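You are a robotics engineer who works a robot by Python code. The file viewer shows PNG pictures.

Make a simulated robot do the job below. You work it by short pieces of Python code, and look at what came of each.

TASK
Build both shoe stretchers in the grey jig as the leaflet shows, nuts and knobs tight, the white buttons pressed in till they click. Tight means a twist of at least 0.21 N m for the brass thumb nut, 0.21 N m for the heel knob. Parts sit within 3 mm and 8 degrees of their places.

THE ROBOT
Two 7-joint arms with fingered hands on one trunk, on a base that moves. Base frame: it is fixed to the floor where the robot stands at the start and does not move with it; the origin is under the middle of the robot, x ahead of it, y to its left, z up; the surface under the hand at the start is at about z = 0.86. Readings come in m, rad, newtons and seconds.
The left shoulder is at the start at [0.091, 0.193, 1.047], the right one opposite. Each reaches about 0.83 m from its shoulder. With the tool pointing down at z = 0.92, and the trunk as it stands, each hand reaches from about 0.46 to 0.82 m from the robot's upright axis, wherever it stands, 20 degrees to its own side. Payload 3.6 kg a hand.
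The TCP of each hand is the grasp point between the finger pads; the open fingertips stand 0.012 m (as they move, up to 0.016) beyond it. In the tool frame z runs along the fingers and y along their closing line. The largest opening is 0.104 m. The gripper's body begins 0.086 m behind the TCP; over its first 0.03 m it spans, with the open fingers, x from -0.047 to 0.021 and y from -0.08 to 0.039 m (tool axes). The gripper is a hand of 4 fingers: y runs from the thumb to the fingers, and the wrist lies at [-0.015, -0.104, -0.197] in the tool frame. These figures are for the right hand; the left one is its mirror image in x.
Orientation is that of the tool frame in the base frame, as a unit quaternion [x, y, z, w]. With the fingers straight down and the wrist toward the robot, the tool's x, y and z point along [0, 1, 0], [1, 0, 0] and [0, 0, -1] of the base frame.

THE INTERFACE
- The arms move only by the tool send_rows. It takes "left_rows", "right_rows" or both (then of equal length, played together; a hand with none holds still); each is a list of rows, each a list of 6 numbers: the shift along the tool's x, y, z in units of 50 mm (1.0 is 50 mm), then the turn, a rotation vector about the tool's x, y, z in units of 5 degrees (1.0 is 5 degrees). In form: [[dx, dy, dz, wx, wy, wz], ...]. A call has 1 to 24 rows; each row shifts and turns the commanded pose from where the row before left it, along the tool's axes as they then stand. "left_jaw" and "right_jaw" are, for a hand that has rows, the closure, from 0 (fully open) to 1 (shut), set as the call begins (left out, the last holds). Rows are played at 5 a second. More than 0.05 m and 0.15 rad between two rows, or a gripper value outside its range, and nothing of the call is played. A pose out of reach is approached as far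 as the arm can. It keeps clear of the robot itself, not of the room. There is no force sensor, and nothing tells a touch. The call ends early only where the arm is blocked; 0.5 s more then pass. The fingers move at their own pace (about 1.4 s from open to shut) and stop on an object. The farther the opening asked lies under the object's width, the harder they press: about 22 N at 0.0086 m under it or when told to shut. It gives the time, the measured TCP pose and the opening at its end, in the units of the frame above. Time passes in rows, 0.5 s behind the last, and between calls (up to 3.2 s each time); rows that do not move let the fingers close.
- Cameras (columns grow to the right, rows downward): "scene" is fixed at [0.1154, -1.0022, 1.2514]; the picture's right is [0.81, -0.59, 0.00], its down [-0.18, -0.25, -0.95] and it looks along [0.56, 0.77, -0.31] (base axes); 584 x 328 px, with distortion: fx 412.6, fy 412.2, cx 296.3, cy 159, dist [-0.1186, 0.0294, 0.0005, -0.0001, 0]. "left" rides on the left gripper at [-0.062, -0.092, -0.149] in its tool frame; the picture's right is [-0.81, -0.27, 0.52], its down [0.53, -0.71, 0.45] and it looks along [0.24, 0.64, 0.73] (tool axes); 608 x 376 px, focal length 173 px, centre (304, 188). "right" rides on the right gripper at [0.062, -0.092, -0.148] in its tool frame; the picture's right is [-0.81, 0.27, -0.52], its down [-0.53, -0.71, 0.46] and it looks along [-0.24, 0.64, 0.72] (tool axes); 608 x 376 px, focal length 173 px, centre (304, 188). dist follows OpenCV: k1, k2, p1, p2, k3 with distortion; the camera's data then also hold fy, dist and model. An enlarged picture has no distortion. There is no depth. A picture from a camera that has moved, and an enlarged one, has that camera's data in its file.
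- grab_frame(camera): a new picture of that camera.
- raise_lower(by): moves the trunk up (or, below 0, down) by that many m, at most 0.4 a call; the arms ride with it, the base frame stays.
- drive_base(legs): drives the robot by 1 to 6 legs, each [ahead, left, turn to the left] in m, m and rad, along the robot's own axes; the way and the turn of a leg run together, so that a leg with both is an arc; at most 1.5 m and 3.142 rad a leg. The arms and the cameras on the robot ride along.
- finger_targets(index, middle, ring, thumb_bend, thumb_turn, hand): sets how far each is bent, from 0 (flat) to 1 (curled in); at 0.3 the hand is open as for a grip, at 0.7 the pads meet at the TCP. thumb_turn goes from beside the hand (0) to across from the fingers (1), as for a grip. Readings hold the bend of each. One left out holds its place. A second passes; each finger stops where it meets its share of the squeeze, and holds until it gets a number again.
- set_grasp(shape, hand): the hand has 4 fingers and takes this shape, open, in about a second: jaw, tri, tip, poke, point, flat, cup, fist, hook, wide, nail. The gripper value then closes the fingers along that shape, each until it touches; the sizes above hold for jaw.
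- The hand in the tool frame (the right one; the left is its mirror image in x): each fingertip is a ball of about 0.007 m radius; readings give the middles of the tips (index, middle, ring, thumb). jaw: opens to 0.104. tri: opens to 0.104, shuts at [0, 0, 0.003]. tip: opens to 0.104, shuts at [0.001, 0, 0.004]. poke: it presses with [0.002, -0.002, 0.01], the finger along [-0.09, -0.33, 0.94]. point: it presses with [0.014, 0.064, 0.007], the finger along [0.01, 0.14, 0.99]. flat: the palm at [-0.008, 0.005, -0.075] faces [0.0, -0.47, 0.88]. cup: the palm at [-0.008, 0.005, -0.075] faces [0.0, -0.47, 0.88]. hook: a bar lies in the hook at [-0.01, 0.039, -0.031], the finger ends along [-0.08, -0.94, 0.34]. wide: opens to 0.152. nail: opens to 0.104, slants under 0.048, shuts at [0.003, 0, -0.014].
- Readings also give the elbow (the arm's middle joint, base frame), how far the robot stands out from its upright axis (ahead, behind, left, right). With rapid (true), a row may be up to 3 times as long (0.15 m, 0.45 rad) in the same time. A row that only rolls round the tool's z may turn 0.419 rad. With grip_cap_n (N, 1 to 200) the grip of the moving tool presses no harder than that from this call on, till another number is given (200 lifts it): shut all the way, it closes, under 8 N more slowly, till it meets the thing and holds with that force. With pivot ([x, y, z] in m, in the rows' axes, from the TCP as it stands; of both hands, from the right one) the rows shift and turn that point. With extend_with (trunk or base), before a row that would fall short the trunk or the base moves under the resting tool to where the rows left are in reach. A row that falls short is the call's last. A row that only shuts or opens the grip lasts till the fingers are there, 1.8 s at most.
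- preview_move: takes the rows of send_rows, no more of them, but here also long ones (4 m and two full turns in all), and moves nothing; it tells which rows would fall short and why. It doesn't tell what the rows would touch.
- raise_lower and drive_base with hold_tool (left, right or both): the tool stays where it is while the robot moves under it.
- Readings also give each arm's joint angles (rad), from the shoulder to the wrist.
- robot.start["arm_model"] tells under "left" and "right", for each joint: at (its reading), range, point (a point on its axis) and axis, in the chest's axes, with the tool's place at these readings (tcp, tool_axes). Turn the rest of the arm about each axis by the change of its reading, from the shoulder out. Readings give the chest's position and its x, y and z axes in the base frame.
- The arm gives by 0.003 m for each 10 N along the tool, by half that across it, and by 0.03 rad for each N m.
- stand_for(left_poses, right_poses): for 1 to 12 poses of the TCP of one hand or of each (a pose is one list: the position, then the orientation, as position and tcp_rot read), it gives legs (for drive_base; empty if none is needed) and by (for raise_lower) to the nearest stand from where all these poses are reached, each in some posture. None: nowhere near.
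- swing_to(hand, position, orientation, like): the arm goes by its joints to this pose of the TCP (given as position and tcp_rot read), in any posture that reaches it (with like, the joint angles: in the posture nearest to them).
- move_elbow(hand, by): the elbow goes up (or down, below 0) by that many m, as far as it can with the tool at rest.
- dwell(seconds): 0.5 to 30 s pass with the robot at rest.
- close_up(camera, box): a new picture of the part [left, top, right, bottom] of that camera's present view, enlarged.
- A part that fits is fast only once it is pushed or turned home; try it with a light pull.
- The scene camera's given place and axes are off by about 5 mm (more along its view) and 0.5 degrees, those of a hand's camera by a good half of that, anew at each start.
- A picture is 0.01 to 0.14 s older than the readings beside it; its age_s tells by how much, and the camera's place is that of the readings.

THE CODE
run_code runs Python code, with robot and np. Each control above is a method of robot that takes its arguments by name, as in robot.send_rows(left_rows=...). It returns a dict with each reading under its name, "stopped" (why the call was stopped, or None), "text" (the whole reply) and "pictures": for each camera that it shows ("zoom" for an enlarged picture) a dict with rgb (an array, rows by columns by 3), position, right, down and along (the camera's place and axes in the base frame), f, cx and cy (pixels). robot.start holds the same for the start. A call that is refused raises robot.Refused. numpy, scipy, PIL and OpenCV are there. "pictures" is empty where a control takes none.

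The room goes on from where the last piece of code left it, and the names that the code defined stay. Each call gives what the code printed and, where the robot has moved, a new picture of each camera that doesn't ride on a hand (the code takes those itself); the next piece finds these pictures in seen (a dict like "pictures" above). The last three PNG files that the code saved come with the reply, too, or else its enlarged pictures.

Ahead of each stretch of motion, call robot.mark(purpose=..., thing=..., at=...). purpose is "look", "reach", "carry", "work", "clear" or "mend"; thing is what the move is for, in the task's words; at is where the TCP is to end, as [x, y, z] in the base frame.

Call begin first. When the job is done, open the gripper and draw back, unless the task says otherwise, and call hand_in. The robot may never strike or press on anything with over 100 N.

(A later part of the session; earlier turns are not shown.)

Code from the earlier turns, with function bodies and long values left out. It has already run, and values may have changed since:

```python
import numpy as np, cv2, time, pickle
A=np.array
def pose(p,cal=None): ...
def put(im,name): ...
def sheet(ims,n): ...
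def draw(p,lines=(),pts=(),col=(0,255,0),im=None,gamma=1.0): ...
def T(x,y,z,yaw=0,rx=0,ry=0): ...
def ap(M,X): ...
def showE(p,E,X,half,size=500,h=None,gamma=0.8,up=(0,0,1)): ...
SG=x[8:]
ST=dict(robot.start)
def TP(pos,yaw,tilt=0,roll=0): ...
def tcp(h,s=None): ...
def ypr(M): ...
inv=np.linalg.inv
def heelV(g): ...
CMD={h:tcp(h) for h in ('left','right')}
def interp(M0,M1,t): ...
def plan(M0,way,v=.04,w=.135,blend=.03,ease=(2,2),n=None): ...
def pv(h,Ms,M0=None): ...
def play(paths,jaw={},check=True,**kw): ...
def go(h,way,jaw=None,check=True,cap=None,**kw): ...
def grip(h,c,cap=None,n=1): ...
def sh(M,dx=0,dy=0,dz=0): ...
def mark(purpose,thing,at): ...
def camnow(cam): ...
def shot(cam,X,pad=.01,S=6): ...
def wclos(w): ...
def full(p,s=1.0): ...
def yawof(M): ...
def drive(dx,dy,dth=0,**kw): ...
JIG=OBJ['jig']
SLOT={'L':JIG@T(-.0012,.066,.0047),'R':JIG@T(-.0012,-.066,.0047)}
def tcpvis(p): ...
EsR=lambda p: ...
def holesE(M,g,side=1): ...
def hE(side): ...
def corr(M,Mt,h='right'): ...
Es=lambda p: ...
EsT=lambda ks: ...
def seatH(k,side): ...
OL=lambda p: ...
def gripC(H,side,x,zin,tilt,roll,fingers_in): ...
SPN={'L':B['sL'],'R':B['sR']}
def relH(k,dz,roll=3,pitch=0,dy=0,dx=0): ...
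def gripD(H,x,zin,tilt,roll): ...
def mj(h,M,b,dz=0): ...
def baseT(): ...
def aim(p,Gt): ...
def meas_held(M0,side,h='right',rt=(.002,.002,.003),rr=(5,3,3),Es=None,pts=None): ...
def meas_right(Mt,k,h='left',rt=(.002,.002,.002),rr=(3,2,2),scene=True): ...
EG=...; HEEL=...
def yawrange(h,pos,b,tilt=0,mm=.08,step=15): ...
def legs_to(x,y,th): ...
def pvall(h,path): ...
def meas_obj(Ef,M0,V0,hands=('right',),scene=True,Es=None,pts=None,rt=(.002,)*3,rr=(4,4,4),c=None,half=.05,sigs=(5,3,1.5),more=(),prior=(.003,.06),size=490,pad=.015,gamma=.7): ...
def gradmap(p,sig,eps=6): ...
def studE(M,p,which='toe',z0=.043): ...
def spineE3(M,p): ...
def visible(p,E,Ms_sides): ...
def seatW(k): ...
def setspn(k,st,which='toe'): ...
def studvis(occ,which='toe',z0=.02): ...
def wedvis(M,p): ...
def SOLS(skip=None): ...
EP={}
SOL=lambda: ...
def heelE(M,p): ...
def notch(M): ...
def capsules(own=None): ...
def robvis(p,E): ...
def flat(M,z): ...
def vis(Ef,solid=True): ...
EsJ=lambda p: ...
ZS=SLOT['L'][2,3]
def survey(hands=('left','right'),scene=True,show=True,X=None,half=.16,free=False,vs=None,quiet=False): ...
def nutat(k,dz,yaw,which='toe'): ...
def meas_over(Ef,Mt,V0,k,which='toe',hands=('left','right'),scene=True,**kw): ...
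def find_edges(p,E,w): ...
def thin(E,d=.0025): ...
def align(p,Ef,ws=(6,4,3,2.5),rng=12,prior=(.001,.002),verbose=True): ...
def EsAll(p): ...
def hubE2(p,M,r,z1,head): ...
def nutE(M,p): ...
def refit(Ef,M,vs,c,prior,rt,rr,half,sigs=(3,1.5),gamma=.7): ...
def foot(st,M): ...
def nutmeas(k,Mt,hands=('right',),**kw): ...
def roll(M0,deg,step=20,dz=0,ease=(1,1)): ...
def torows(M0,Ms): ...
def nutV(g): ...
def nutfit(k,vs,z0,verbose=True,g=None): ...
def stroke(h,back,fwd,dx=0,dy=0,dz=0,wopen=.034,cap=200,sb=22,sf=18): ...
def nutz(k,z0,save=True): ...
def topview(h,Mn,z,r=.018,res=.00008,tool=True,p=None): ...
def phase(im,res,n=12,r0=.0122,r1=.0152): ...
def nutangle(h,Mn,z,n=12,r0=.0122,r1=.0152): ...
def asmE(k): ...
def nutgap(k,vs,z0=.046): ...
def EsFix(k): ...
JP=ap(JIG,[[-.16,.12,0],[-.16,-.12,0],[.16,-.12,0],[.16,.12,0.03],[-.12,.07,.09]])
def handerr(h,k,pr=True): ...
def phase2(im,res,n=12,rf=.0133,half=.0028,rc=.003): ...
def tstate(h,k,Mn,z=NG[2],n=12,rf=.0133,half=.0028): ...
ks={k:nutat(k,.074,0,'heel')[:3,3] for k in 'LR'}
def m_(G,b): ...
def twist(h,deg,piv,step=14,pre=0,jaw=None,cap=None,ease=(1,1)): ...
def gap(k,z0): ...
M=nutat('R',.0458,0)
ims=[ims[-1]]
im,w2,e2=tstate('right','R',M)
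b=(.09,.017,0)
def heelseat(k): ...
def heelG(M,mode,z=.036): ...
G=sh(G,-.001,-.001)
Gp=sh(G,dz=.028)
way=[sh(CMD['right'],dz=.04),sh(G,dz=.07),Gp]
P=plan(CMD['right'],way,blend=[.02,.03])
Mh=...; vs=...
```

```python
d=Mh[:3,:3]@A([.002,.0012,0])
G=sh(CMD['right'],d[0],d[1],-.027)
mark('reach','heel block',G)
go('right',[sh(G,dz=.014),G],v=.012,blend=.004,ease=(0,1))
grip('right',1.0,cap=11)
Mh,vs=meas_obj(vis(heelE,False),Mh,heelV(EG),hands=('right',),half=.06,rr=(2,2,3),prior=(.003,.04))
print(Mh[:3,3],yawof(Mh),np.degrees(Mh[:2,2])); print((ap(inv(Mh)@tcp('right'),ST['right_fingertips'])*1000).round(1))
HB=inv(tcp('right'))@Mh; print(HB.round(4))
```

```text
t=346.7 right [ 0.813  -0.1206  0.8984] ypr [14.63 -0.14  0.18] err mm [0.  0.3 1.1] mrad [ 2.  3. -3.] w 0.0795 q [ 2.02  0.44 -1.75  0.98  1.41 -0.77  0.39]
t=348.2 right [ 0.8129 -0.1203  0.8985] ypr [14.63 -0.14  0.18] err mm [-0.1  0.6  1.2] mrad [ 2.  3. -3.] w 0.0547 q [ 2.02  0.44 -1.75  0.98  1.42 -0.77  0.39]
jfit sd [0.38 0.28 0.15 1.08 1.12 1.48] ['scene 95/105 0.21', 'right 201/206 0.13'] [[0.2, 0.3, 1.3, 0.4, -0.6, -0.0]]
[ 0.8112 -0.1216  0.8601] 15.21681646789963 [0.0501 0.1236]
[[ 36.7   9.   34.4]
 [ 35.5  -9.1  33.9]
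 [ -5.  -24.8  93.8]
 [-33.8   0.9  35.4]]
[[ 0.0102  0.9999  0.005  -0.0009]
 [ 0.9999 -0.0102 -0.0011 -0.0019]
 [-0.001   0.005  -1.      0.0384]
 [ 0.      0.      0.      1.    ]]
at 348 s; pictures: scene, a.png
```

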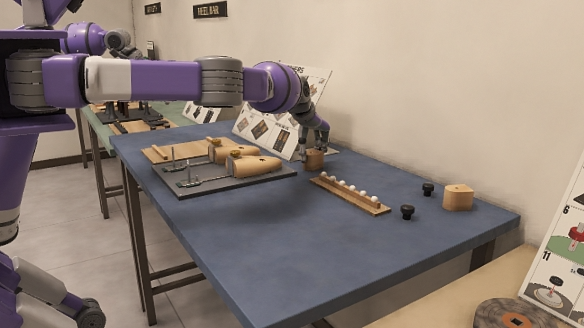

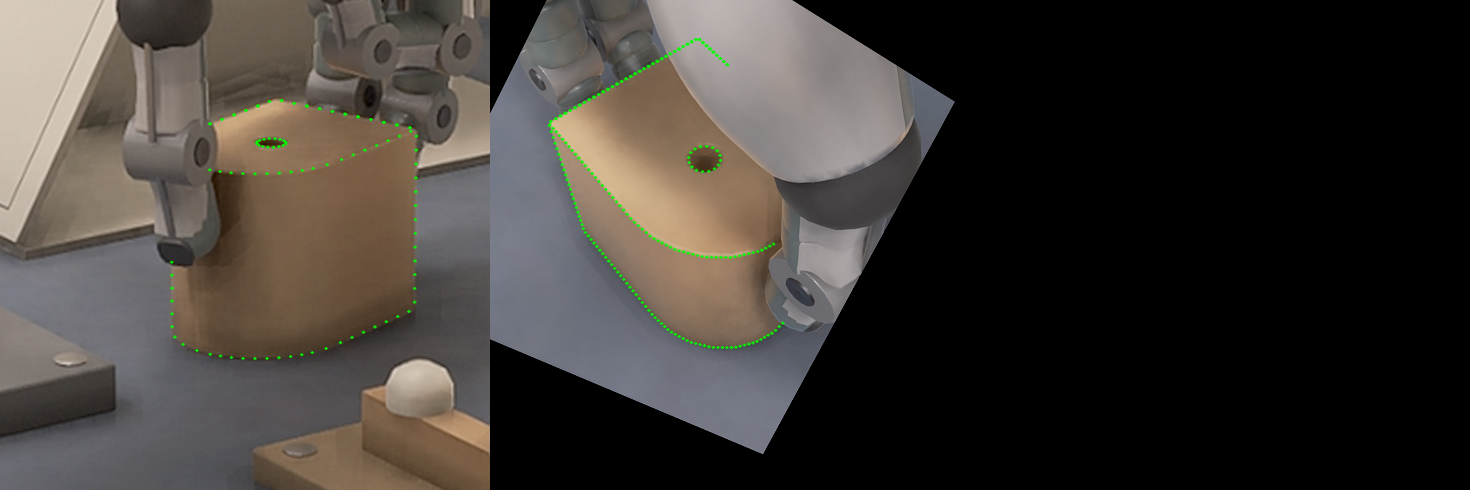

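```python
Mt=sh(heelseat('L'),dz=.064); G=sh(Mt@inv(HB),-.001,-.0007,-.0005)
way=[sh(CMD['right'],dz=.105),TP([.62,.035,1.005],2),sh(G,dz=.022),G]
P=plan(CMD['right'],way,blend=[.06,.08,.012],ease=(2,3)); print(len(P),pv('right',P[:24]),ypr(G))
mark('carry','heel block',G)
play({'right':P})
M,st,vs=meas_over(heelE,Mt,heelV(EG),'L','heel',hands=('left','right'),half=.06,rr=(2,2,2),prior=(.003,.04))
```

```text
15 every row is in reach [-4.3633 -0.0605  0.2884]
t=351.6 right [0.4777 0.0648 0.9793] ypr [-4.53 -0.5   0.3 ] err mm [1.4 0.2 0.7] mrad [ 1.  8. -3.] w 0.0525 q [ 2.37  0.2  -1.77  2.25  1.18 -1.62  2.15]
align left [-0.4  0.7 -0.7 -0.7  0.7  0.9] inl 551 / 735 med 0.23
align right [-1.8  0.7 -0.1  1.9  0.3 -1.1] inl 223 / 379 med 0.27
jfit sd [0.03 0.04 0.03 0.57 0.68 0.95] ['scene 158/175 0.43', 'left 909/1050 0.28', 'right 403/477 0.27'] [[-0.2, 0.8, -0.2, -0.3, 1.3, 0.7], [-1.9, 0.8, -0.7, 1.5, -1.3, -1.3]]
stud rel mm [0.01 0.09 0.  ] deg xyz [-0.  0.  0.]
FOOT mm [-0.83  0.51 65.84] axis lean deg (x,y) [-0.03 -0.24] yaw -1.2
tips [[34.5, 8.2, 32.9], [35.1, -9.8, 33.7], [-33.0, -1.0, 34.3]]
at 352 s; pictures: scene, a.png
```

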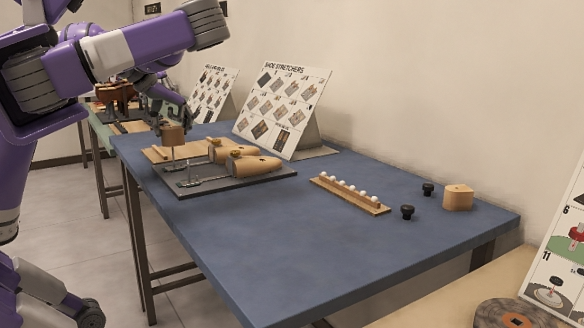

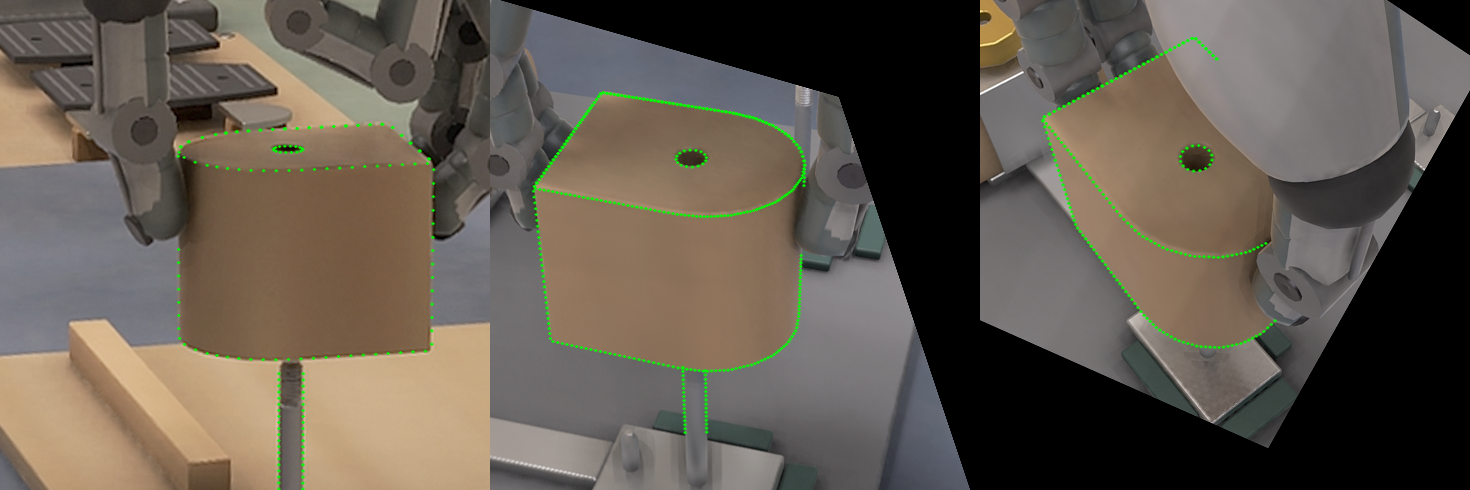

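```python
Mt=st@T(0,0,.062); G0=corr(M,Mt); G1=sh(G0,dz=-.011)
print(ypr(G0),ypr(CMD['right']),(G0[:3,3]-CMD['right'][:3,3])*1000)
mark('carry','heel block',sh(G0,dz=-.062))
play({'right':[G0,sh(G0,dz=-.002),sh(G0,dz=-.005),sh(G0,dz=-.008),G1]})
M,st,vs=meas_over(heelE,sh(Mt,dz=-.011),heelV(EG),'L','heel',hands=('left','right'),half=.06,rr=(2,2,2),prior=(.003,.04))
```

```text
[-3.1703 -0.0881  0.0476] [-4.3633 -0.0605  0.2884] [ 0.8378 -0.3884 -3.8394]
t=352.9 right [0.4779 0.0651 0.9638] ypr [-2.92 -0.41  0.23] err mm [0.8 0.8 0.1] mrad [4. 5. 4.] w 0.0525 q [ 2.34  0.2  -1.8   2.26  1.12 -1.6   2.14]
align left [-0.3  0.9 -0.8 -1.3  0.6  0.8] inl 543 / 724 med 0.25
align right [-2.2 -0.5  0.5  0.9  2.2 -0.1] inl 212 / 361 med 0.28
jfit sd [0.03 0.04 0.03 0.59 0.69 0.92] ['scene 137/162 0.28', 'left 857/985 0.28', 'right 378/448 0.24'] [[-0.3, 0.9, -0.4, -0.7, 1.1, 0.9], [-2.0, -0.0, 0.2, -0.7, 1.9, -0.7]]
stud rel mm [ 0.02 -0.08 -0.  ] deg xyz [-0.  0. -0.]
FOOT mm [-0.51  0.73 51.15] axis lean deg (x,y) [ 0.04 -0.04] yaw 0.4
tips [[34.6, 8.1, 32.7], [35.2, -9.9, 33.4], [-32.8, -1.0, 34.0]]
at 353 s; pictures: scene, a.png
```

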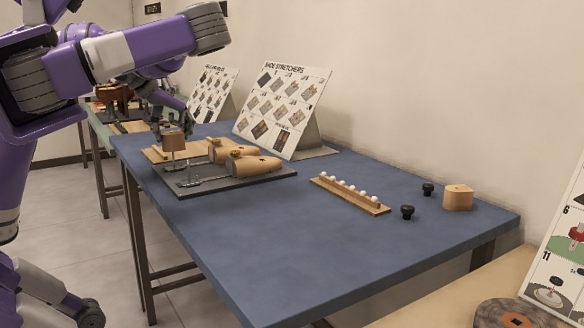

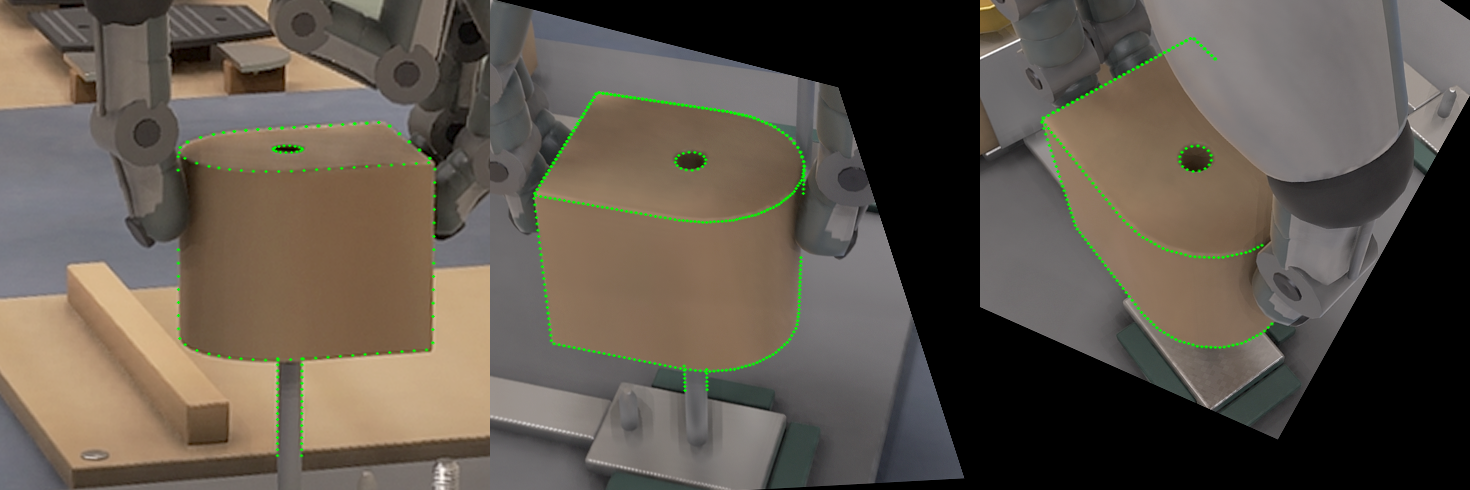

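```python
Mt=st@T(0,0,.047); G0=corr(M,Mt); G1=sh(G0,dz=-.038)
mark('carry','heel block',sh(G0,dz=-.047))
play({'right':[G0]+plan(G0,[G1],v=.009,ease=(0,2))})
M,st,vs=meas_over(heelE,sh(Mt,dz=-.038),heelV(EG),'L','heel',hands=('left','right'),half=.06,rr=(2,2,2),prior=(.003,.04))
```

```text
t=354.6 right [0.48   0.0634 0.9214] ypr [-3.49  0.08 -0.08] err mm [ 2.5 -0.1 -0.2] mrad [-2. -2.  2.] w 0.0519 q [ 2.26  0.17 -1.9   2.24  1.   -1.58  2.2 ]
align left [-0.1  0.9 -0.9 -1.4  0.9  0.7] inl 488 / 671 med 0.23
align right [-2.3  0.4  1.4  1.8 -0.6 -0.1] inl 215 / 374 med 0.29
jfit sd [0.03 0.03 0.03 0.61 0.7  0.91] ['scene 108/135 0.51', 'left 733/876 0.27', 'right 388/474 0.29'] [[-0.0, 1.1, -0.7, -1.3, 1.1, 0.3], [-2.2, 0.3, 0.9, 1.7, -1.8, 0.2]]
stud rel mm [-0.19 -0.32 -0.12] deg xyz [-0. -0. -0.]
FOOT mm [ 0.72 -0.35  9.64] axis lean deg (x,y) [0.37 0.48] yaw -0.4
tips [[35.1, 8.1, 32.6], [35.8, -9.9, 33.3], [-32.3, -1.4, 32.9]]
at 355 s; pictures: scene, a.png
```

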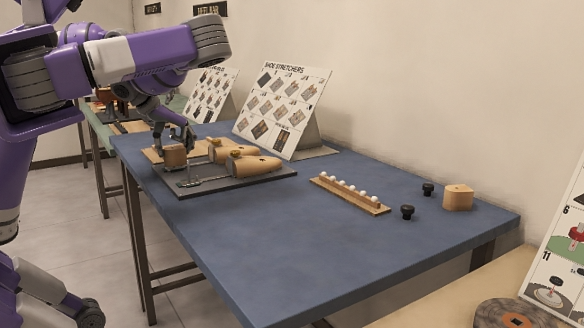

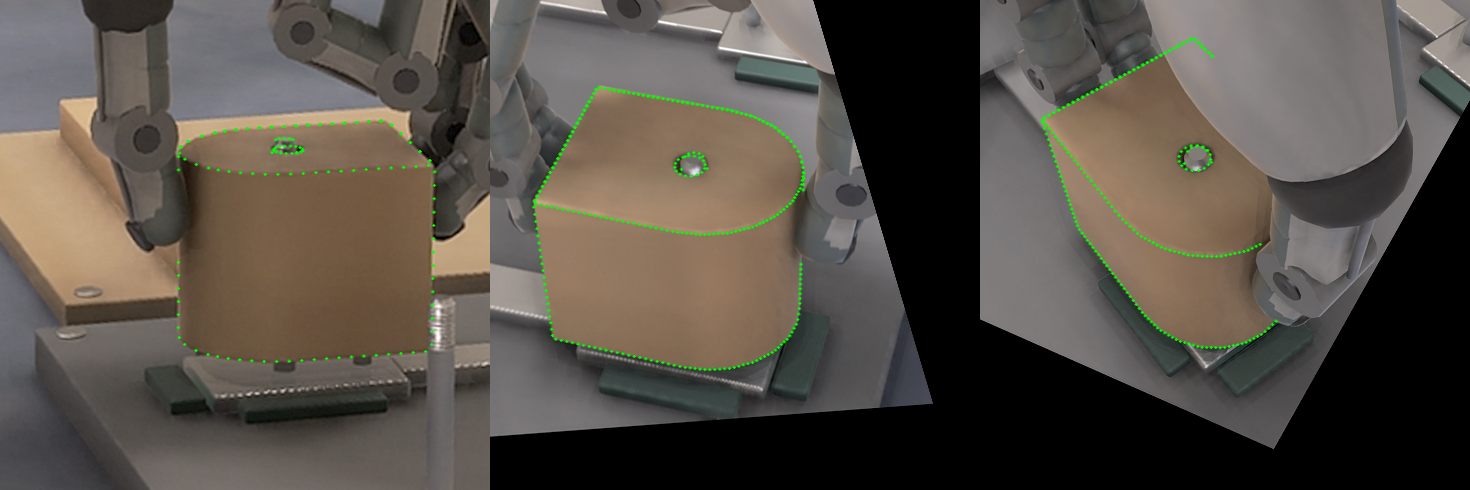

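```python
G1=sh(CMD['right'],-.0007,.0003,-.0105)
mark('carry','heel block',G1)
go('right',G1,v=.005,ease=(0,1))
mark('clear','heel block',G1)
grip('right',wclos(.078))
EP['L']=heelseat('L')
vs=survey(free=True)
```

```text
t=355.4 right [0.4793 0.0643 0.9139] ypr [-3.49  0.16  0.  ] err mm [2.5 0.5 2.8] mrad [-0. -4.  2.] w 0.0519 q [ 2.24  0.16 -1.92  2.23  0.97 -1.58  2.22]
t=357.0 right [0.4791 0.0646 0.9128] ypr [-3.56  0.08 -0.08] err mm [2.3 0.8 1.7] mrad [-2. -2.  1.] w 0.078 q [ 2.24  0.16 -1.92  2.23  0.97 -1.58  2.22]
align left [-1.3  1.2  0.3  0.6 -0.1  1.3] inl 646 / 861 med 0.37
align right [-2.7 -0.6  0.3 -1.6 -3.9  3.5] inl 331 / 471 med 0.37
jfit sd [0.07 0.09 0.08 1.34 0.85 0.85] ['scene 537/778 0.48', 'left 906/1058 0.25', 'right 475/569 0.27'] [[-0.2, 1.2, -0.4, -1.3, 1.3, 0.4], [-1.7, -0.2, 0.9, -1.2, -1.4, 0.9]]
spineL [0.4, -0.5, -0.0] [-0.2, -0.1, -0.4]
spineR [-0.1, -2.0, -0.1] [0.5, 0.1, -1.0]
LA [-0.0, 0.1, 0.2] [0.0, 0.0, -0.5]
RB [-0.3, 2.0, 0.3] [-1.0, -0.0, 0.8]
RC [0.9, 2.8, 0.8] [0.0, -0.2, 0.7]
LD [1.2, -0.2, 0.1] [0.0, -0.0, 0.2]
wedgeL [0.2, 0.9, 0.2] [-0.2, -0.5, -0.9]
wedgeR [0.4, 1.6, 0.4] [-0.3, -0.5, 1.6]
heelL [0.7, 0.7, 0.8] [0.0, 0.2, -0.6]
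at 357 s; pictures: scene, a.png
```

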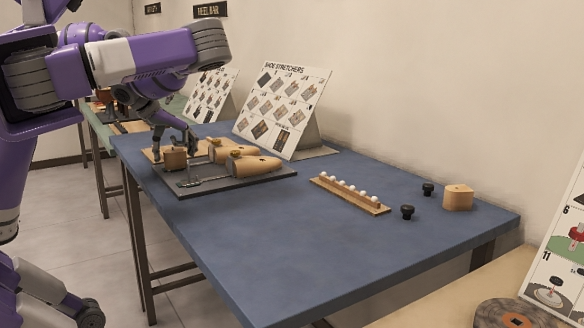

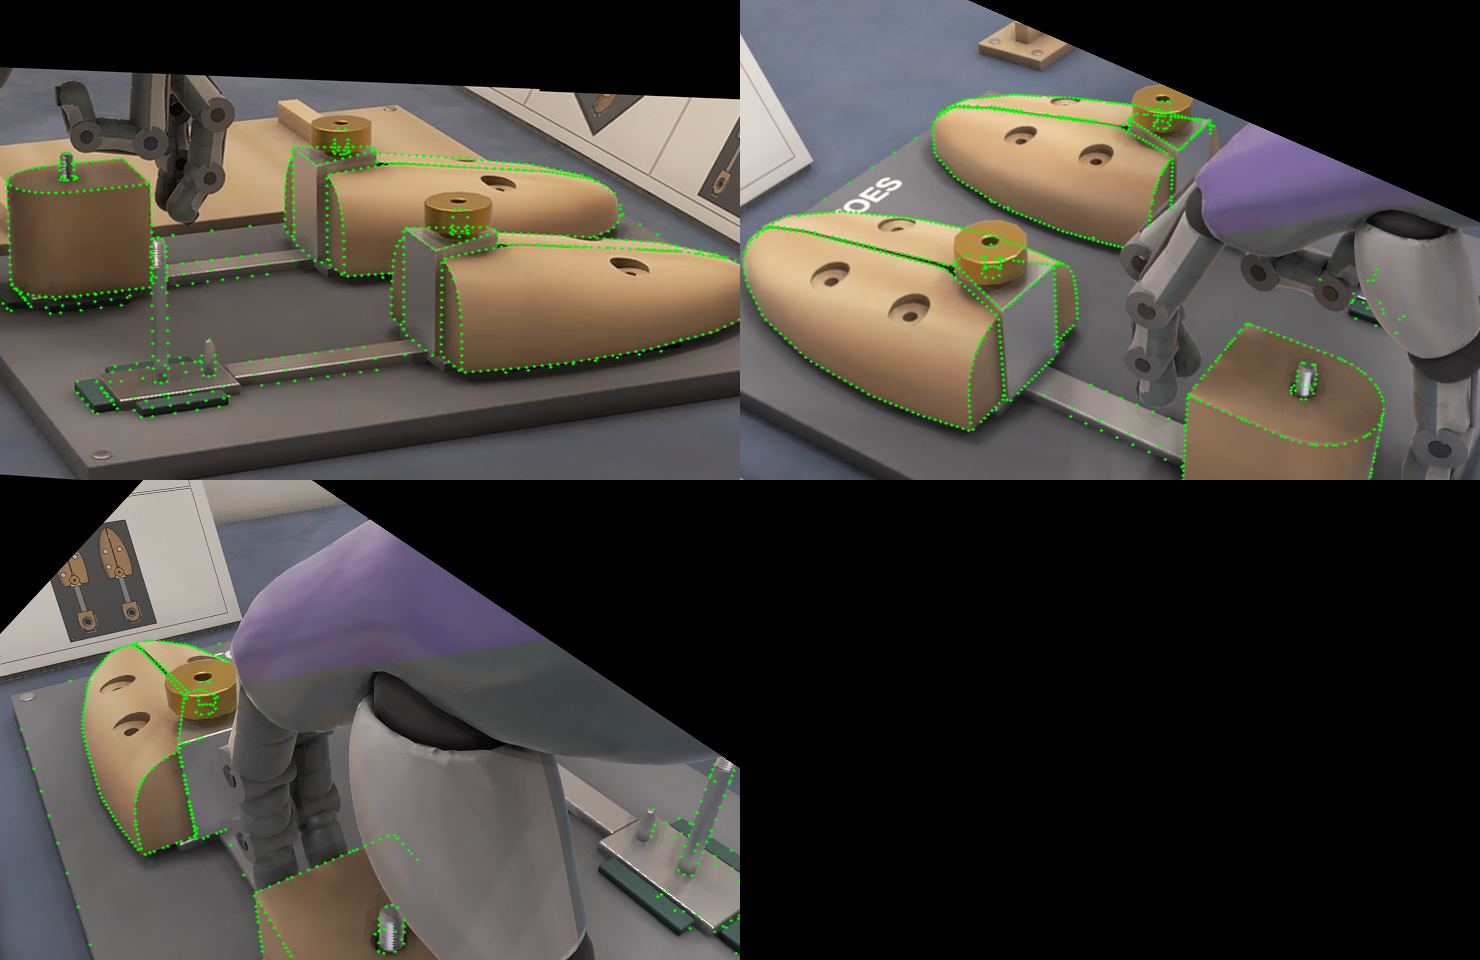

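```python
p=camnow('scene'); q=shot('scene',[[.3,.5,0],[.2,0,0],[.5,.4,.8],[1,-.6,.8],[.4,-.5,.86]],S=2) 
def bp(p,u,v,z):
    P,R=pose(p); d=R@A([(u-p['cx'])/p['f'],(v-p['cy'])/p['f'],1]); return P+d*(z-P[2])/d[2]
print(q['rgb'].shape,robot.start['stands out'],ST['stands out'])
L=[[[x,y,0] for x in np.linspace(0,1,2)] for y in np.arange(-.2,.81,.1)]+[[[x,y,0] for y in (-.2,.8)] for x in np.arange(0,1.01,.1)]
im=draw(q,L,[[.09,.017,0],[.39,.317,0],[.39,-.283,0]]); put(im,'a.png')
r=camnow('right'); l=camnow('left'); put(sheet([full(r,1.3),full(l,1.3)],2),'b.png')
for b in [(.08,-.3,.7),(.06,-.32,.7),(.08,-.34,.7),(.06,-.3,.6),(.1,-.33,.6)]:
    print(b,[mj('right',G,b) for G in [heelG(HEEL[1],'len'),sh(heelG(heelseat('R'),'len'),dz=.065),heelG(heelseat('R'),'len'),TP([.9208,-.4435,.885],-20),TP([.7788,-.4972,.885],0)]],yawrange('right',ks['R'],b),yawrange('right',ks['L'],b))
```

```text
(342, 782, 3) [0.658, 0.288, 0.29, 0.535] [0.498, 0.26, 0.573, 0.289]
(0.08, -0.3, 0.7) ['0.84 j4', '0.24 j6', '0.23 j6', '0.87 j4', '0.80 j2'] [-30, 240] [-45, 180]
(0.06, -0.32, 0.7) ['0.64 j4', '0.25 j6', '0.24 j6', '0.65 j4', '0.88 j4'] [-45, 225] [-45, 165]
(0.08, -0.34, 0.7) ['0.88 j6', '0.26 j6', '0.25 j6', '0.87 j4', '0.76 j4'] [-45, 225] [-30, 165]
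(0.06, -0.3, 0.6) ['0.45 j4', '0.27 j6', '0.26 j6', '0.47 j4', '0.93 j4'] [-45, 210] [-45, 165]
(0.1, -0.33, 0.6) ['0.84 j6', '0.27 j6', '0.27 j6', '0.85 j6', '0.72 j4'] [-45, 225] [-15, 165]
at 357 s; pictures: a.png, b.png
```

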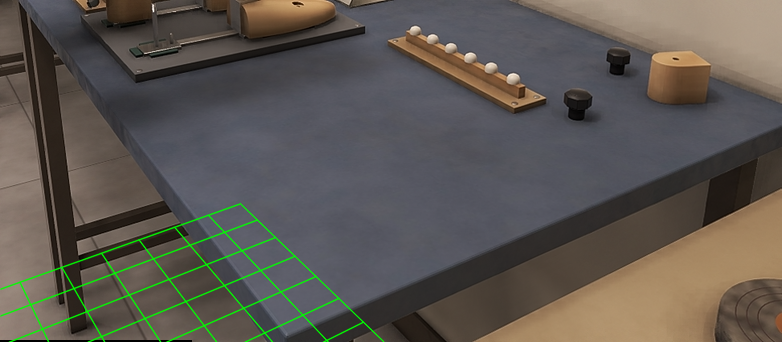

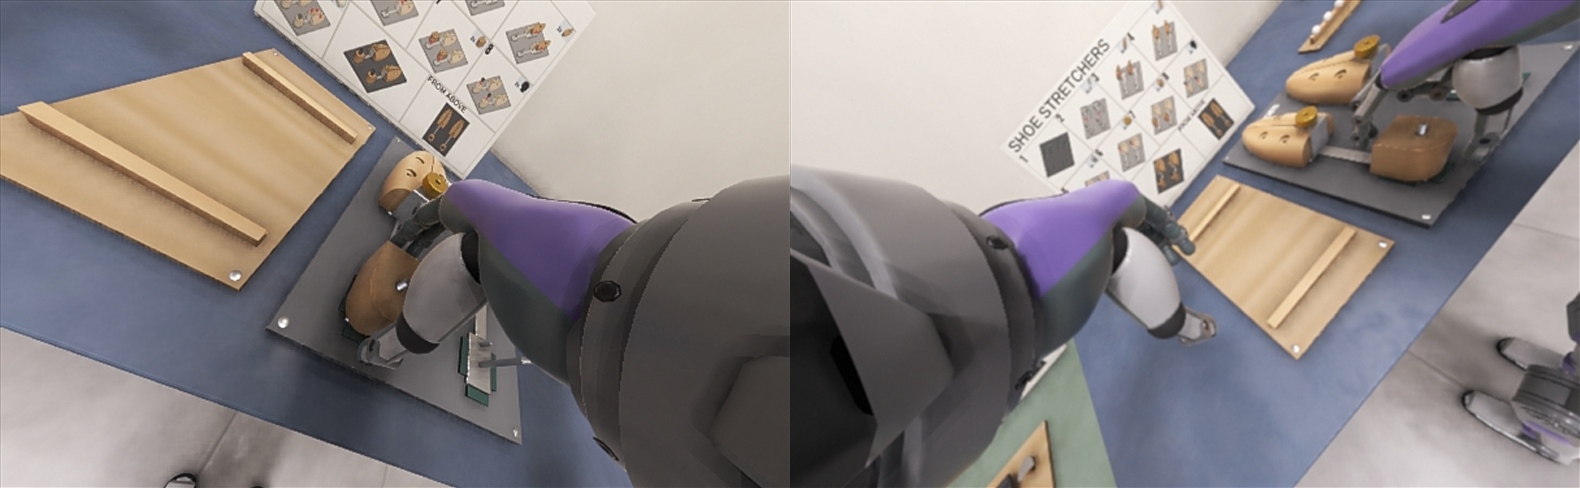

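```python
SPN['R']=SLOT['R']@T(0,-.0003,0,np.radians(-.2))
G=sh(CMD['right'],dz=.075,dx=.03,dy=-.02)
mark('clear','heel block',G)
go('right',[sh(CMD['right'],dz=.045),G],blend=.015,ease=(1,1))
mark('reach','heel block',heelG(HEEL[1],'len'))
print(legs_to(.07,-.31,.7))
drive(*legs_to(.07,-.31,.7))
print(ST['text'])
pts=JP
ps={h:shot(h,pts) for h in ('left','right')}
for h,p in ps.items(): align(p,EsAll,prior=(.003,.005)); print(h,tcpvis(p)[:3,3],tcp(h)[:3,3],ypr(tcpvis(p)),ypr(tcp(h)))
put(sheet([showE(p,EsAll(p),JIG[:3,3]+[0,0,.03],.2,740,h=480) for p in ps.values()],2),'a.png')
```

```text
t=358.3 right [0.5077 0.0439 0.9876] ypr [-3.56  0.08 -0.08] err mm [0.9 0.1 1.5] mrad [-2. -2.  1.] w 0.0781 q [ 2.36  0.31 -1.77  2.23  1.14 -1.58  2.01]
(-0.13277150776814448, -0.3068350037557988, 0.703)
[ 0.0916  0.0169 -0.001 ] -> [0.0733, -0.3069, 0.697] [0.1136, -0.2721, 1.1774] [0.6748, 0.5676, -0.4718] [-0.6439, 0.7651, -0.0006]
left [0.2007 0.2096 1.0186] [-0.3224 -0.1226  0.0012] [40.1344 -0.1646  0.0128]
right [ 0.3753 -0.0211  0.9879] [-0.1315 -0.0649  0.0018] [40.2107  0.045  -0.0021]
time: 361.6
left_position: [0.2007, 0.2096, 1.0186]
left_tcp_rot: [0.61, 0.793, 0.0, 0.0]
left_width: 0.0567
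left_shape: tri
left_bend: [0.48, 0.49, 0.95, 0.48, 1.0]
left_fingertips: [[-0.0091, 0.0351, 0.0051], [0.01, 0.0346, 0.004], [0.0249, -0.0064, -0.0553], [-0.0005, -0.0361, 0.0028]]
left_joint angles: [0.883, 1.705, -0.297, 2.187, 1.628, -0.941, 0.164]
left_elbow: [-0.1826, 0.1333, 1.2072]
right_position: [0.3753, -0.0211, 0.9879]
right_tcp_rot: [0.449, 0.893, 0.0, 0.0]
right_width: 0.0781
right_shape: tri
right_bend: [0.4, 0.4, 0.95, 0.39, 0.99]
right_fingertips: [[0.009, 0.0453, 0.0036], [-0.0073, 0.0459, 0.0045], [-0.0254, -0.0066, -0.0561], [0.0002, -0.0469, 0.0036]]
right_joint angles: [2.36, 0.309, -1.77, 2.232, 1.138, -1.576, 2.011]
right_elbow: [0.5197, -0.2734, 1.2538]
trunk travel left (down, up): [-0.401, 0.135]
robot x, y, heading: [0.0733, -0.3069, 0.697]
stands out: [0.498, 0.26, 0.573, 0.326]
chest position: [0.1136, -0.2721, 1.1774]
chest axes: [[0.6748, 0.5676, -0.4718], [-0.6439, 0.7651, -0.0006], [0.3606, 0.3042, 0.8817]]
align left [-2.  -0.2 -2.3 -2.4 -1.5 -0.8] inl 571 / 738 med 0.42
left [0.1999 0.2094 1.0171] [0.2007 0.2096 1.0186] [14.848   0.1735 -0.0226] [14.8628 -0.      0.    ]
align right [-1.7 -1.4  0.5  1.7  0.9 -0.9] inl 141 / 169 med 0.33
right [ 0.3738 -0.0227  0.9874] [ 0.3753 -0.0211  0.9879] [36.6646 -0.0433 -0.0136] [36.6135 -0.      0.    ]
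at 362 s; pictures: scene, a.png
```

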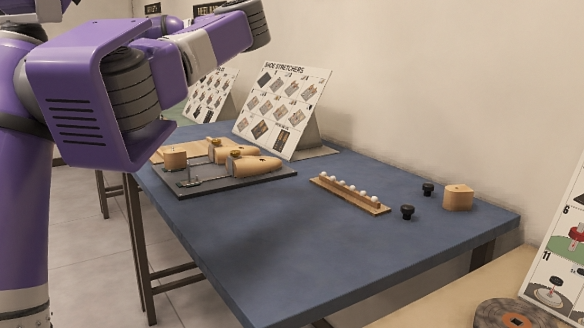

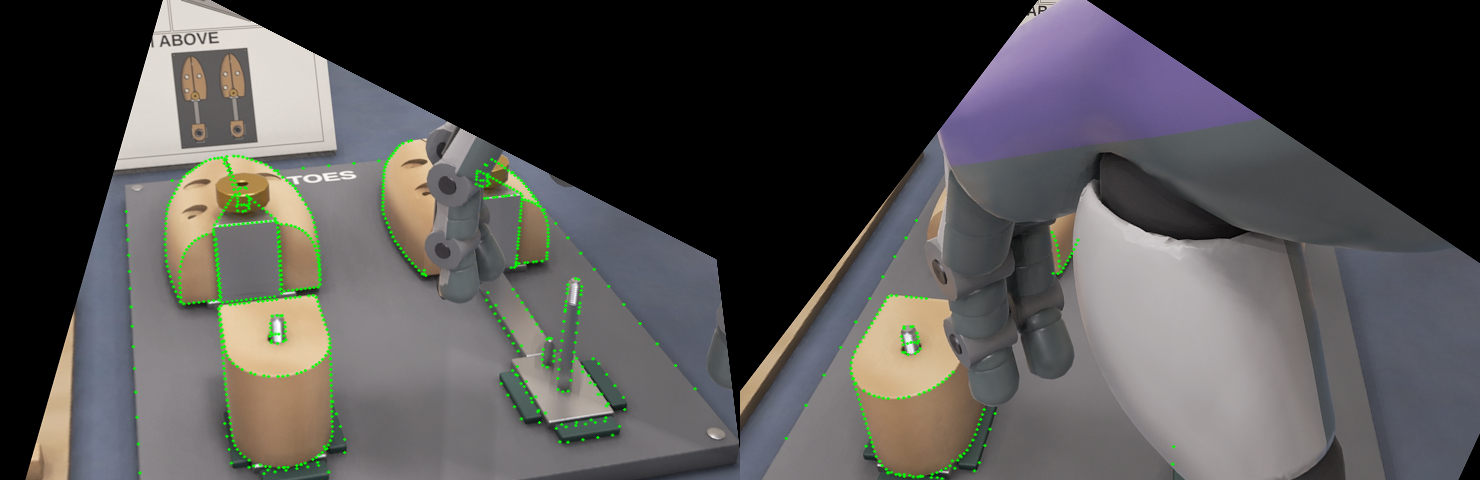

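```python
for h,p in ps.items(): CMD[h]=interp(tcp(h),tcpvis(p),.6); CMD[h]=TP(CMD[h][:3,3],ypr(CMD[h])[0])
G=heelG(HEEL[1],'len'); Gp=sh(G,dz=.028)
way=[TP([.64,-.14,.995],8),sh(G,dz=.075),Gp]
P=plan(CMD['right'],way,blend=[.15,.035],v=.045); print(len(P),pv('right',P))
mark('reach','heel block',G)
play({'right':P},{'right':wclos(.080)})
Mh,vs=meas_obj(vis(heelE,False),HEEL[1],heelV(EG),hands=('right',),half=.06,rt=(.003,.003,.001),rr=(.1,.1,3),prior=(A([.003,.003,.0003]),A([.001,.001,.05])))
print(Mh[:3,3],yawof(Mh),HEEL[1][:3,3],yawof(HEEL[1])); print((ap(inv(Mh)@tcp('right'),ST['right_fingertips'])*1000).round(1))
```

```text
20 every row is in reach
t=366.4 right [ 0.9147 -0.5258  0.9224] ypr [-28.41  -0.     0.  ] err mm [ 0.2  1.1 -1.9] mrad [0. 0. 3.] w 0.0798 q [ 2.18  1.23 -1.96  0.85  1.24 -0.98  1.  ]
jfit sd [0.19 0.3  0.13 0.71 0.67 1.4 ] ['scene 146/157 0.23', 'right 227/256 0.16'] [[-0.0, 1.9, 0.4, 1.5, -0.8, 0.5]]
[ 0.9129 -0.5258  0.8604] -28.389496540262705 [ 0.9127 -0.5259  0.8603] -28.569798356548432
[[ 46.8   9.8  58.5]
 [ 48.7  -6.9  57.7]
 [ -5.2 -24.6 118.1]
 [-46.6   1.1  58.9]]
at 366 s; pictures: scene, a.png
```

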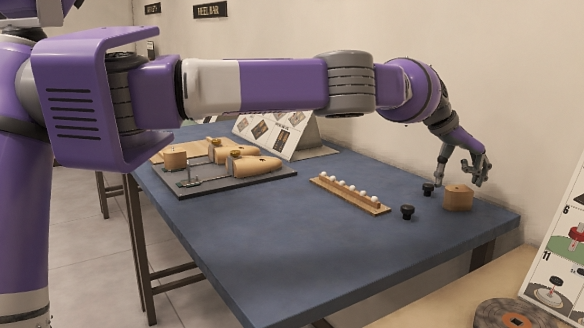

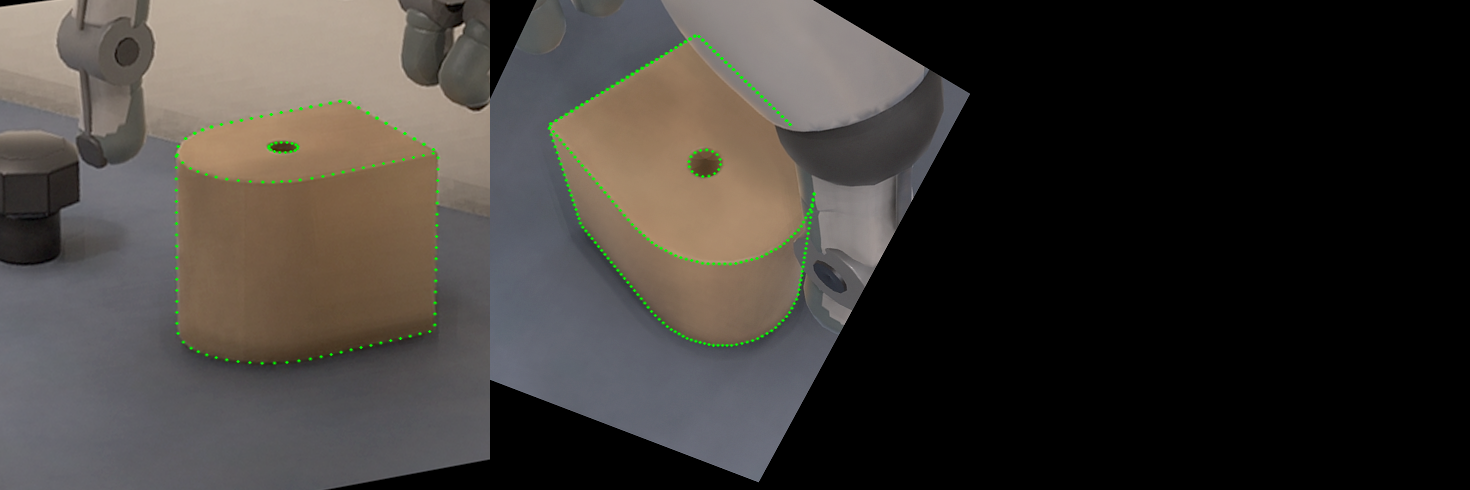

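```python
print((ap(inv(Mh)@tcpvis(vs[-1]),ST['right_fingertips'])*1000).round(1))
d=Mh[:3,:3]@A([.0015,-.002,0])
G=sh(CMD['right'],d[0],d[1],-.0245)
mark('reach','heel block',G)
go('right',[sh(G,dz=.014),G],v=.012,blend=.004,ease=(0,1))
grip('right',1.0,cap=11)
Mh,vs=meas_obj(vis(heelE,False),Mh,heelV(EG),hands=('right',),half=.06,rr=(2,2,3),prior=(.003,.04))
print(Mh[:3,3],yawof(Mh),np.degrees(Mh[:2,2])); print((ap(inv(Mh)@tcpvis(vs[-1]),ST['right_fingertips'])*1000).round(1))
HB=inv(tcpvis(vs[-1]))@Mh; print(HB.round(4))
```

```text
[[ 46.8  11.   58.6]
 [ 48.7  -5.7  57.8]
 [ -5.  -23.4 118.4]
 [-46.6   2.2  59.4]]
t=367.4 right [ 0.9149 -0.5282  0.8986] ypr [-28.41  -0.     0.  ] err mm [ 0.1  1.1 -1.2] mrad [0. 0. 3.] w 0.0798 q [ 2.11  1.22 -1.95  0.83  1.26 -0.92  1.02]
t=369.3 right [ 0.9149 -0.5283  0.8985] ypr [-28.41  -0.     0.  ] err mm [ 0.1  1.  -1.3] mrad [0. 0. 3.] w 0.0522 q [ 2.11  1.22 -1.95  0.83  1.26 -0.92  1.02]
jfit sd [0.22 0.35 0.16 1.01 1.02 1.43] ['scene 134/142 0.21', 'right 206/210 0.14'] [[0.5, 1.9, 0.9, 0.8, -0.3, 0.6]]
[ 0.9133 -0.5254  0.8604] -29.14059446333856 [ 0.0877 -0.0296]
[[ 35.3   7.9  34.9]
 [ 35.   -8.6  34.7]
 [ -4.  -27.   99.1]
 [-32.3  -1.4  35.5]]
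[[-0.0126  0.9999  0.0011  0.0013]
 [ 0.9999  0.0126 -0.0014 -0.0027]
 [-0.0014  0.0011 -1.      0.0386]
 [ 0.      0.      0.      1.    ]]
at 369 s; pictures: scene, a.png
```

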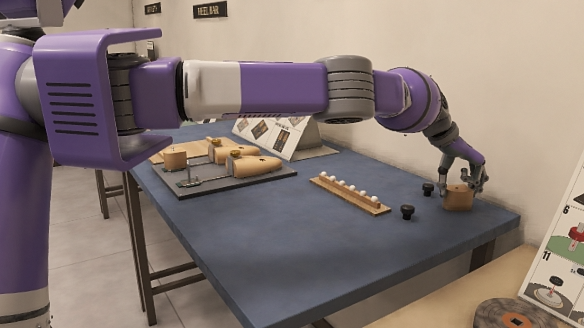

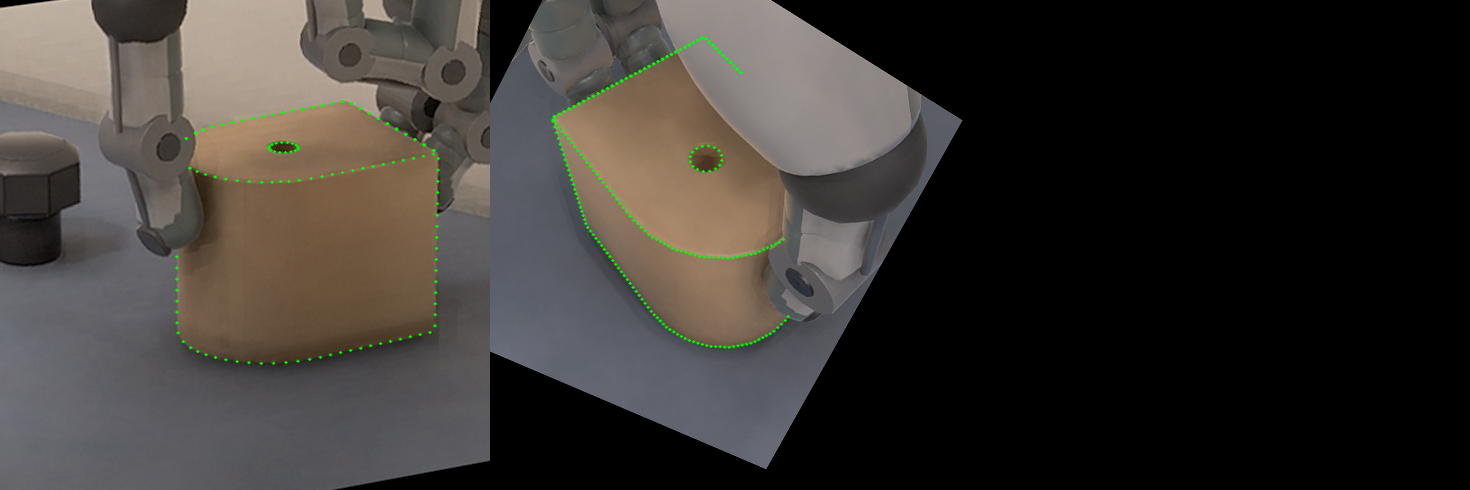

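```python
vs=survey(hands=('left',),free=False,show=False)
Mt=sh(heelseat('R'),dz=.064); G=sh(Mt@inv(HB),0,-.001,.0005)
way=[sh(CMD['right'],dz=.085),TP([.62,-.17,1.005],-10),sh(G,dz=.022),G]
P=plan(CMD['right'],way,blend=[.05,.1,.012],ease=(2,3),v=.045); print(len(P),pv('right',P[:24]),ypr(G))
mark('carry','heel block',G)
play({'right':P})
M,st,vs=meas_over(heelE,Mt,heelV(EG),'R','heel',hands=('left','right'),half=.06,rr=(2,2,2),prior=(.003,.04))
```

```text
align left [-1.3  0.9 -1.1 -2.1  0.2 -1. ] inl 684 / 899 med 0.42
jfit sd [0.07 0.09 0.03 0.49 0.28 0.87] ['scene 545/783 0.47', 'left 777/995 0.36'] [[-1.2, 0.8, -0.9, -2.9, 1.2, 0.3]]
spineL [1.2, -0.6, 0.0] [0.0, 0.0, 0.1]
spineR [0.1, -0.6, -0.0] [-0.0, 0.0, -0.4]
LA [-0.8, -0.3, 0.0] [-0.0, -0.0, -1.0]
RB [-0.2, 0.1, 0.1] [0.0, -0.0, 0.2]
RC [0.8, 0.4, 0.1] [0.0, -0.0, 0.1]
LD [0.2, -0.5, -0.0] [-0.0, -0.0, -0.3]
wedgeL [-1.6, 0.3, -0.1] [-0.0, -0.0, -4.5]
wedgeR [0.4, 0.0, 0.0] [0.0, -0.0, -0.2]
heelL [0.1, 1.9, 0.4] [0.1, -0.2, -0.9]
19 every row is in reach [-2.9075 -0.082   0.062 ]
t=373.5 right [ 0.4692 -0.0708  0.9803] ypr [-2.75 -0.09  0.24] err mm [-0.9 -0.7  0.5] mrad [ 3. -0.  3.] w 0.051 q [ 2.4   0.42 -1.86  2.11  1.32 -1.77  2.39]
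align left [-1.5  0.5 -0.9 -1.8  0.9  0.3] inl 510 / 758 med 0.33
align right [-1.9  0.9  1.3 -0.8  1.1  1.4] inl 363 / 565 med 0.37
jfit sd [0.03 0.04 0.03 0.63 0.79 0.98] ['scene 165/189 0.29', 'left 620/788 0.43', 'right 509/671 0.34'] [[-1.4, 0.5, -0.3, -2.2, 2.0, 0.5], [-2.2, 1.3, 1.0, -1.5, -0.2, 0.6]]
stud rel mm [-0.08  0.19 -0.  ] deg xyz [-0. -0. -0.]
FOOT mm [-1.38 -0.93 65.06] axis lean deg (x,y) [ 0.41 -0.21] yaw -0.1
tips [[35.8, 7.2, 35.1], [35.1, -9.9, 34.8], [-31.8, -2.3, 35.4]]
at 374 s; pictures: scene, a.png
```

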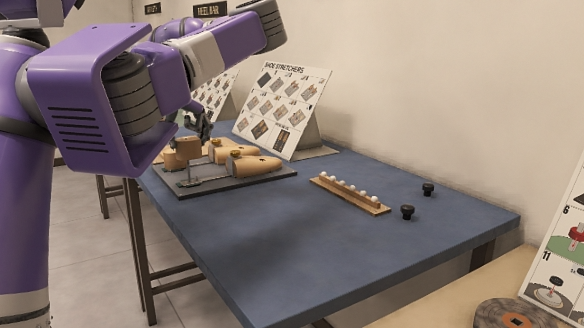

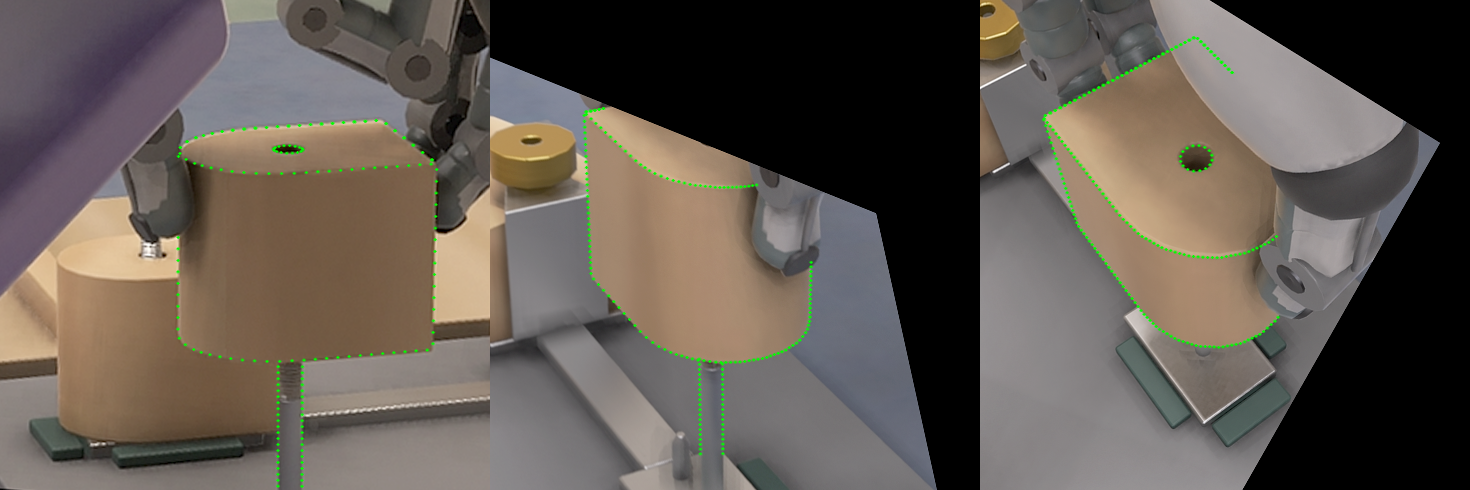

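```python
print(len(SOLS()),[b.shape for a,b in SOLS()])
Mt=st@T(0,0,.0625); G0=corr(M,Mt); G1=sh(G0,dz=-.0115)
print(ypr(G0),ypr(CMD['right']),(G0[:3,3]-CMD['right'][:3,3])*1000)
mark('carry','heel block',sh(G0,dz=-.062))
play({'right':[G0,sh(G0,dz=-.002),sh(G0,dz=-.005),sh(G0,dz=-.008),G1]})
M,st,vs=meas_over(heelE,sh(Mt,dz=-.0115),heelV(EG),'R','heel',hands=('left','right'),half=.06,rr=(2,2,2),prior=(.003,.04))
```

```text
7 [(67, 3), (67, 3), (67, 3), (67, 3), (8, 3), (8, 3), (30, 3)]
[-2.7691  0.3288 -0.1494] [-2.9075 -0.082   0.062 ] [ 1.1778  1.0042 -2.527 ]
t=374.9 right [ 0.4708 -0.0677  0.966 ] ypr [-2.59  0.16  0.  ] err mm [-0.5  1.4  0.3] mrad [3. 3. 3.] w 0.051 q [ 2.37  0.4  -1.88  2.1   1.29 -1.76  2.41]
align left [-1.4  0.5 -1.1 -1.8  0.6  0.1] inl 494 / 728 med 0.34
align right [-1.9 -0.9 -0.3  0.2  1.4 -0.1] inl 369 / 568 med 0.3
jfit sd [0.03 0.03 0.03 0.6  0.77 0.98] ['scene 141/170 0.39', 'left 625/787 0.42', 'right 514/655 0.31'] [[-1.3, 0.6, -0.4, -2.1, 1.7, 0.4], [-2.1, -0.6, -0.6, -0.3, 0.3, -1.0]]
stud rel mm [-0.    0.03 -0.  ] deg xyz [0. 0. 0.]
FOOT mm [-0.97  0.77 50.2 ] axis lean deg (x,y) [-0.08  0.23] yaw 0.6
tips [[35.8, 7.1, 35.1], [35.0, -10.0, 34.6], [-31.9, -1.5, 35.4]]
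at 375 s; pictures: scene, a.png
```

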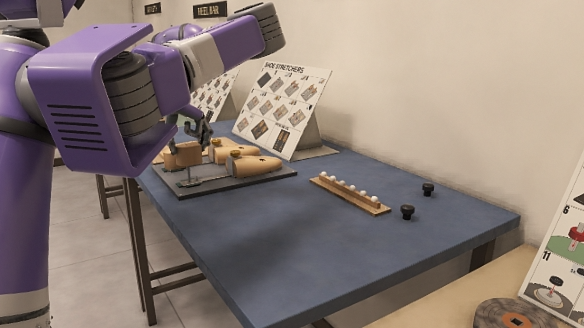

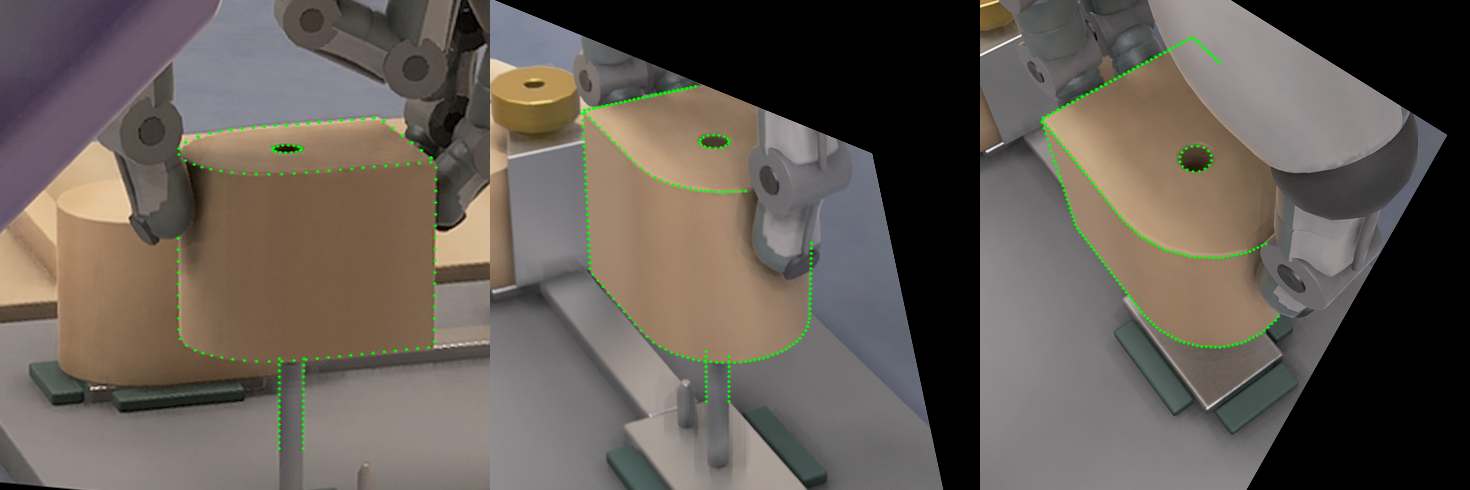

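```python
Mt=st@T(-.0004,.0002,.046); G0=corr(M,Mt); G1=sh(G0,dz=-.037)
mark('carry','heel block',sh(G0,dz=-.046))
play({'right':[G0]+plan(G0,[G1],v=.009,ease=(0,2))})
M,st,vs=meas_over(heelE,sh(Mt,dz=-.037),heelV(EG),'R','heel',hands=('left','right'),half=.06,rr=(2,2,2),prior=(.003,.04))
```

```text
t=376.7 right [ 0.4724 -0.0694  0.9244] ypr [-3.4   0.25 -0.24] err mm [ 0.5  0.5 -0.1] mrad [-5.  0. -1.] w 0.051 q [ 2.32  0.38 -1.95  2.1   1.21 -1.72  2.46]
align left [-1.3  0.5 -1.3 -1.4  0.2 -0.1] inl 460 / 673 med 0.3
align right [-0.8  0.2 -0.3 -0.  -0.4  1. ] inl 365 / 558 med 0.34
jfit sd [0.03 0.03 0.03 0.57 0.78 0.96] ['scene 107/142 0.48', 'left 584/739 0.36', 'right 522/641 0.31'] [[-1.3, 0.5, -0.9, -1.6, 0.8, 0.2], [-0.8, 0.5, -0.3, -0.7, -0.4, 0.4]]
stud rel mm [-0.25  0.14 -0.14] deg xyz [-0. -0.  0.]
FOOT mm [ 0.52 -0.    9.  ] axis lean deg (x,y) [0.11 0.06] yaw -0.0
tips [[35.8, 7.2, 35.2], [35.0, -9.9, 34.8], [-32.9, -3.3, 35.6]]
at 377 s; pictures: scene, a.png
```

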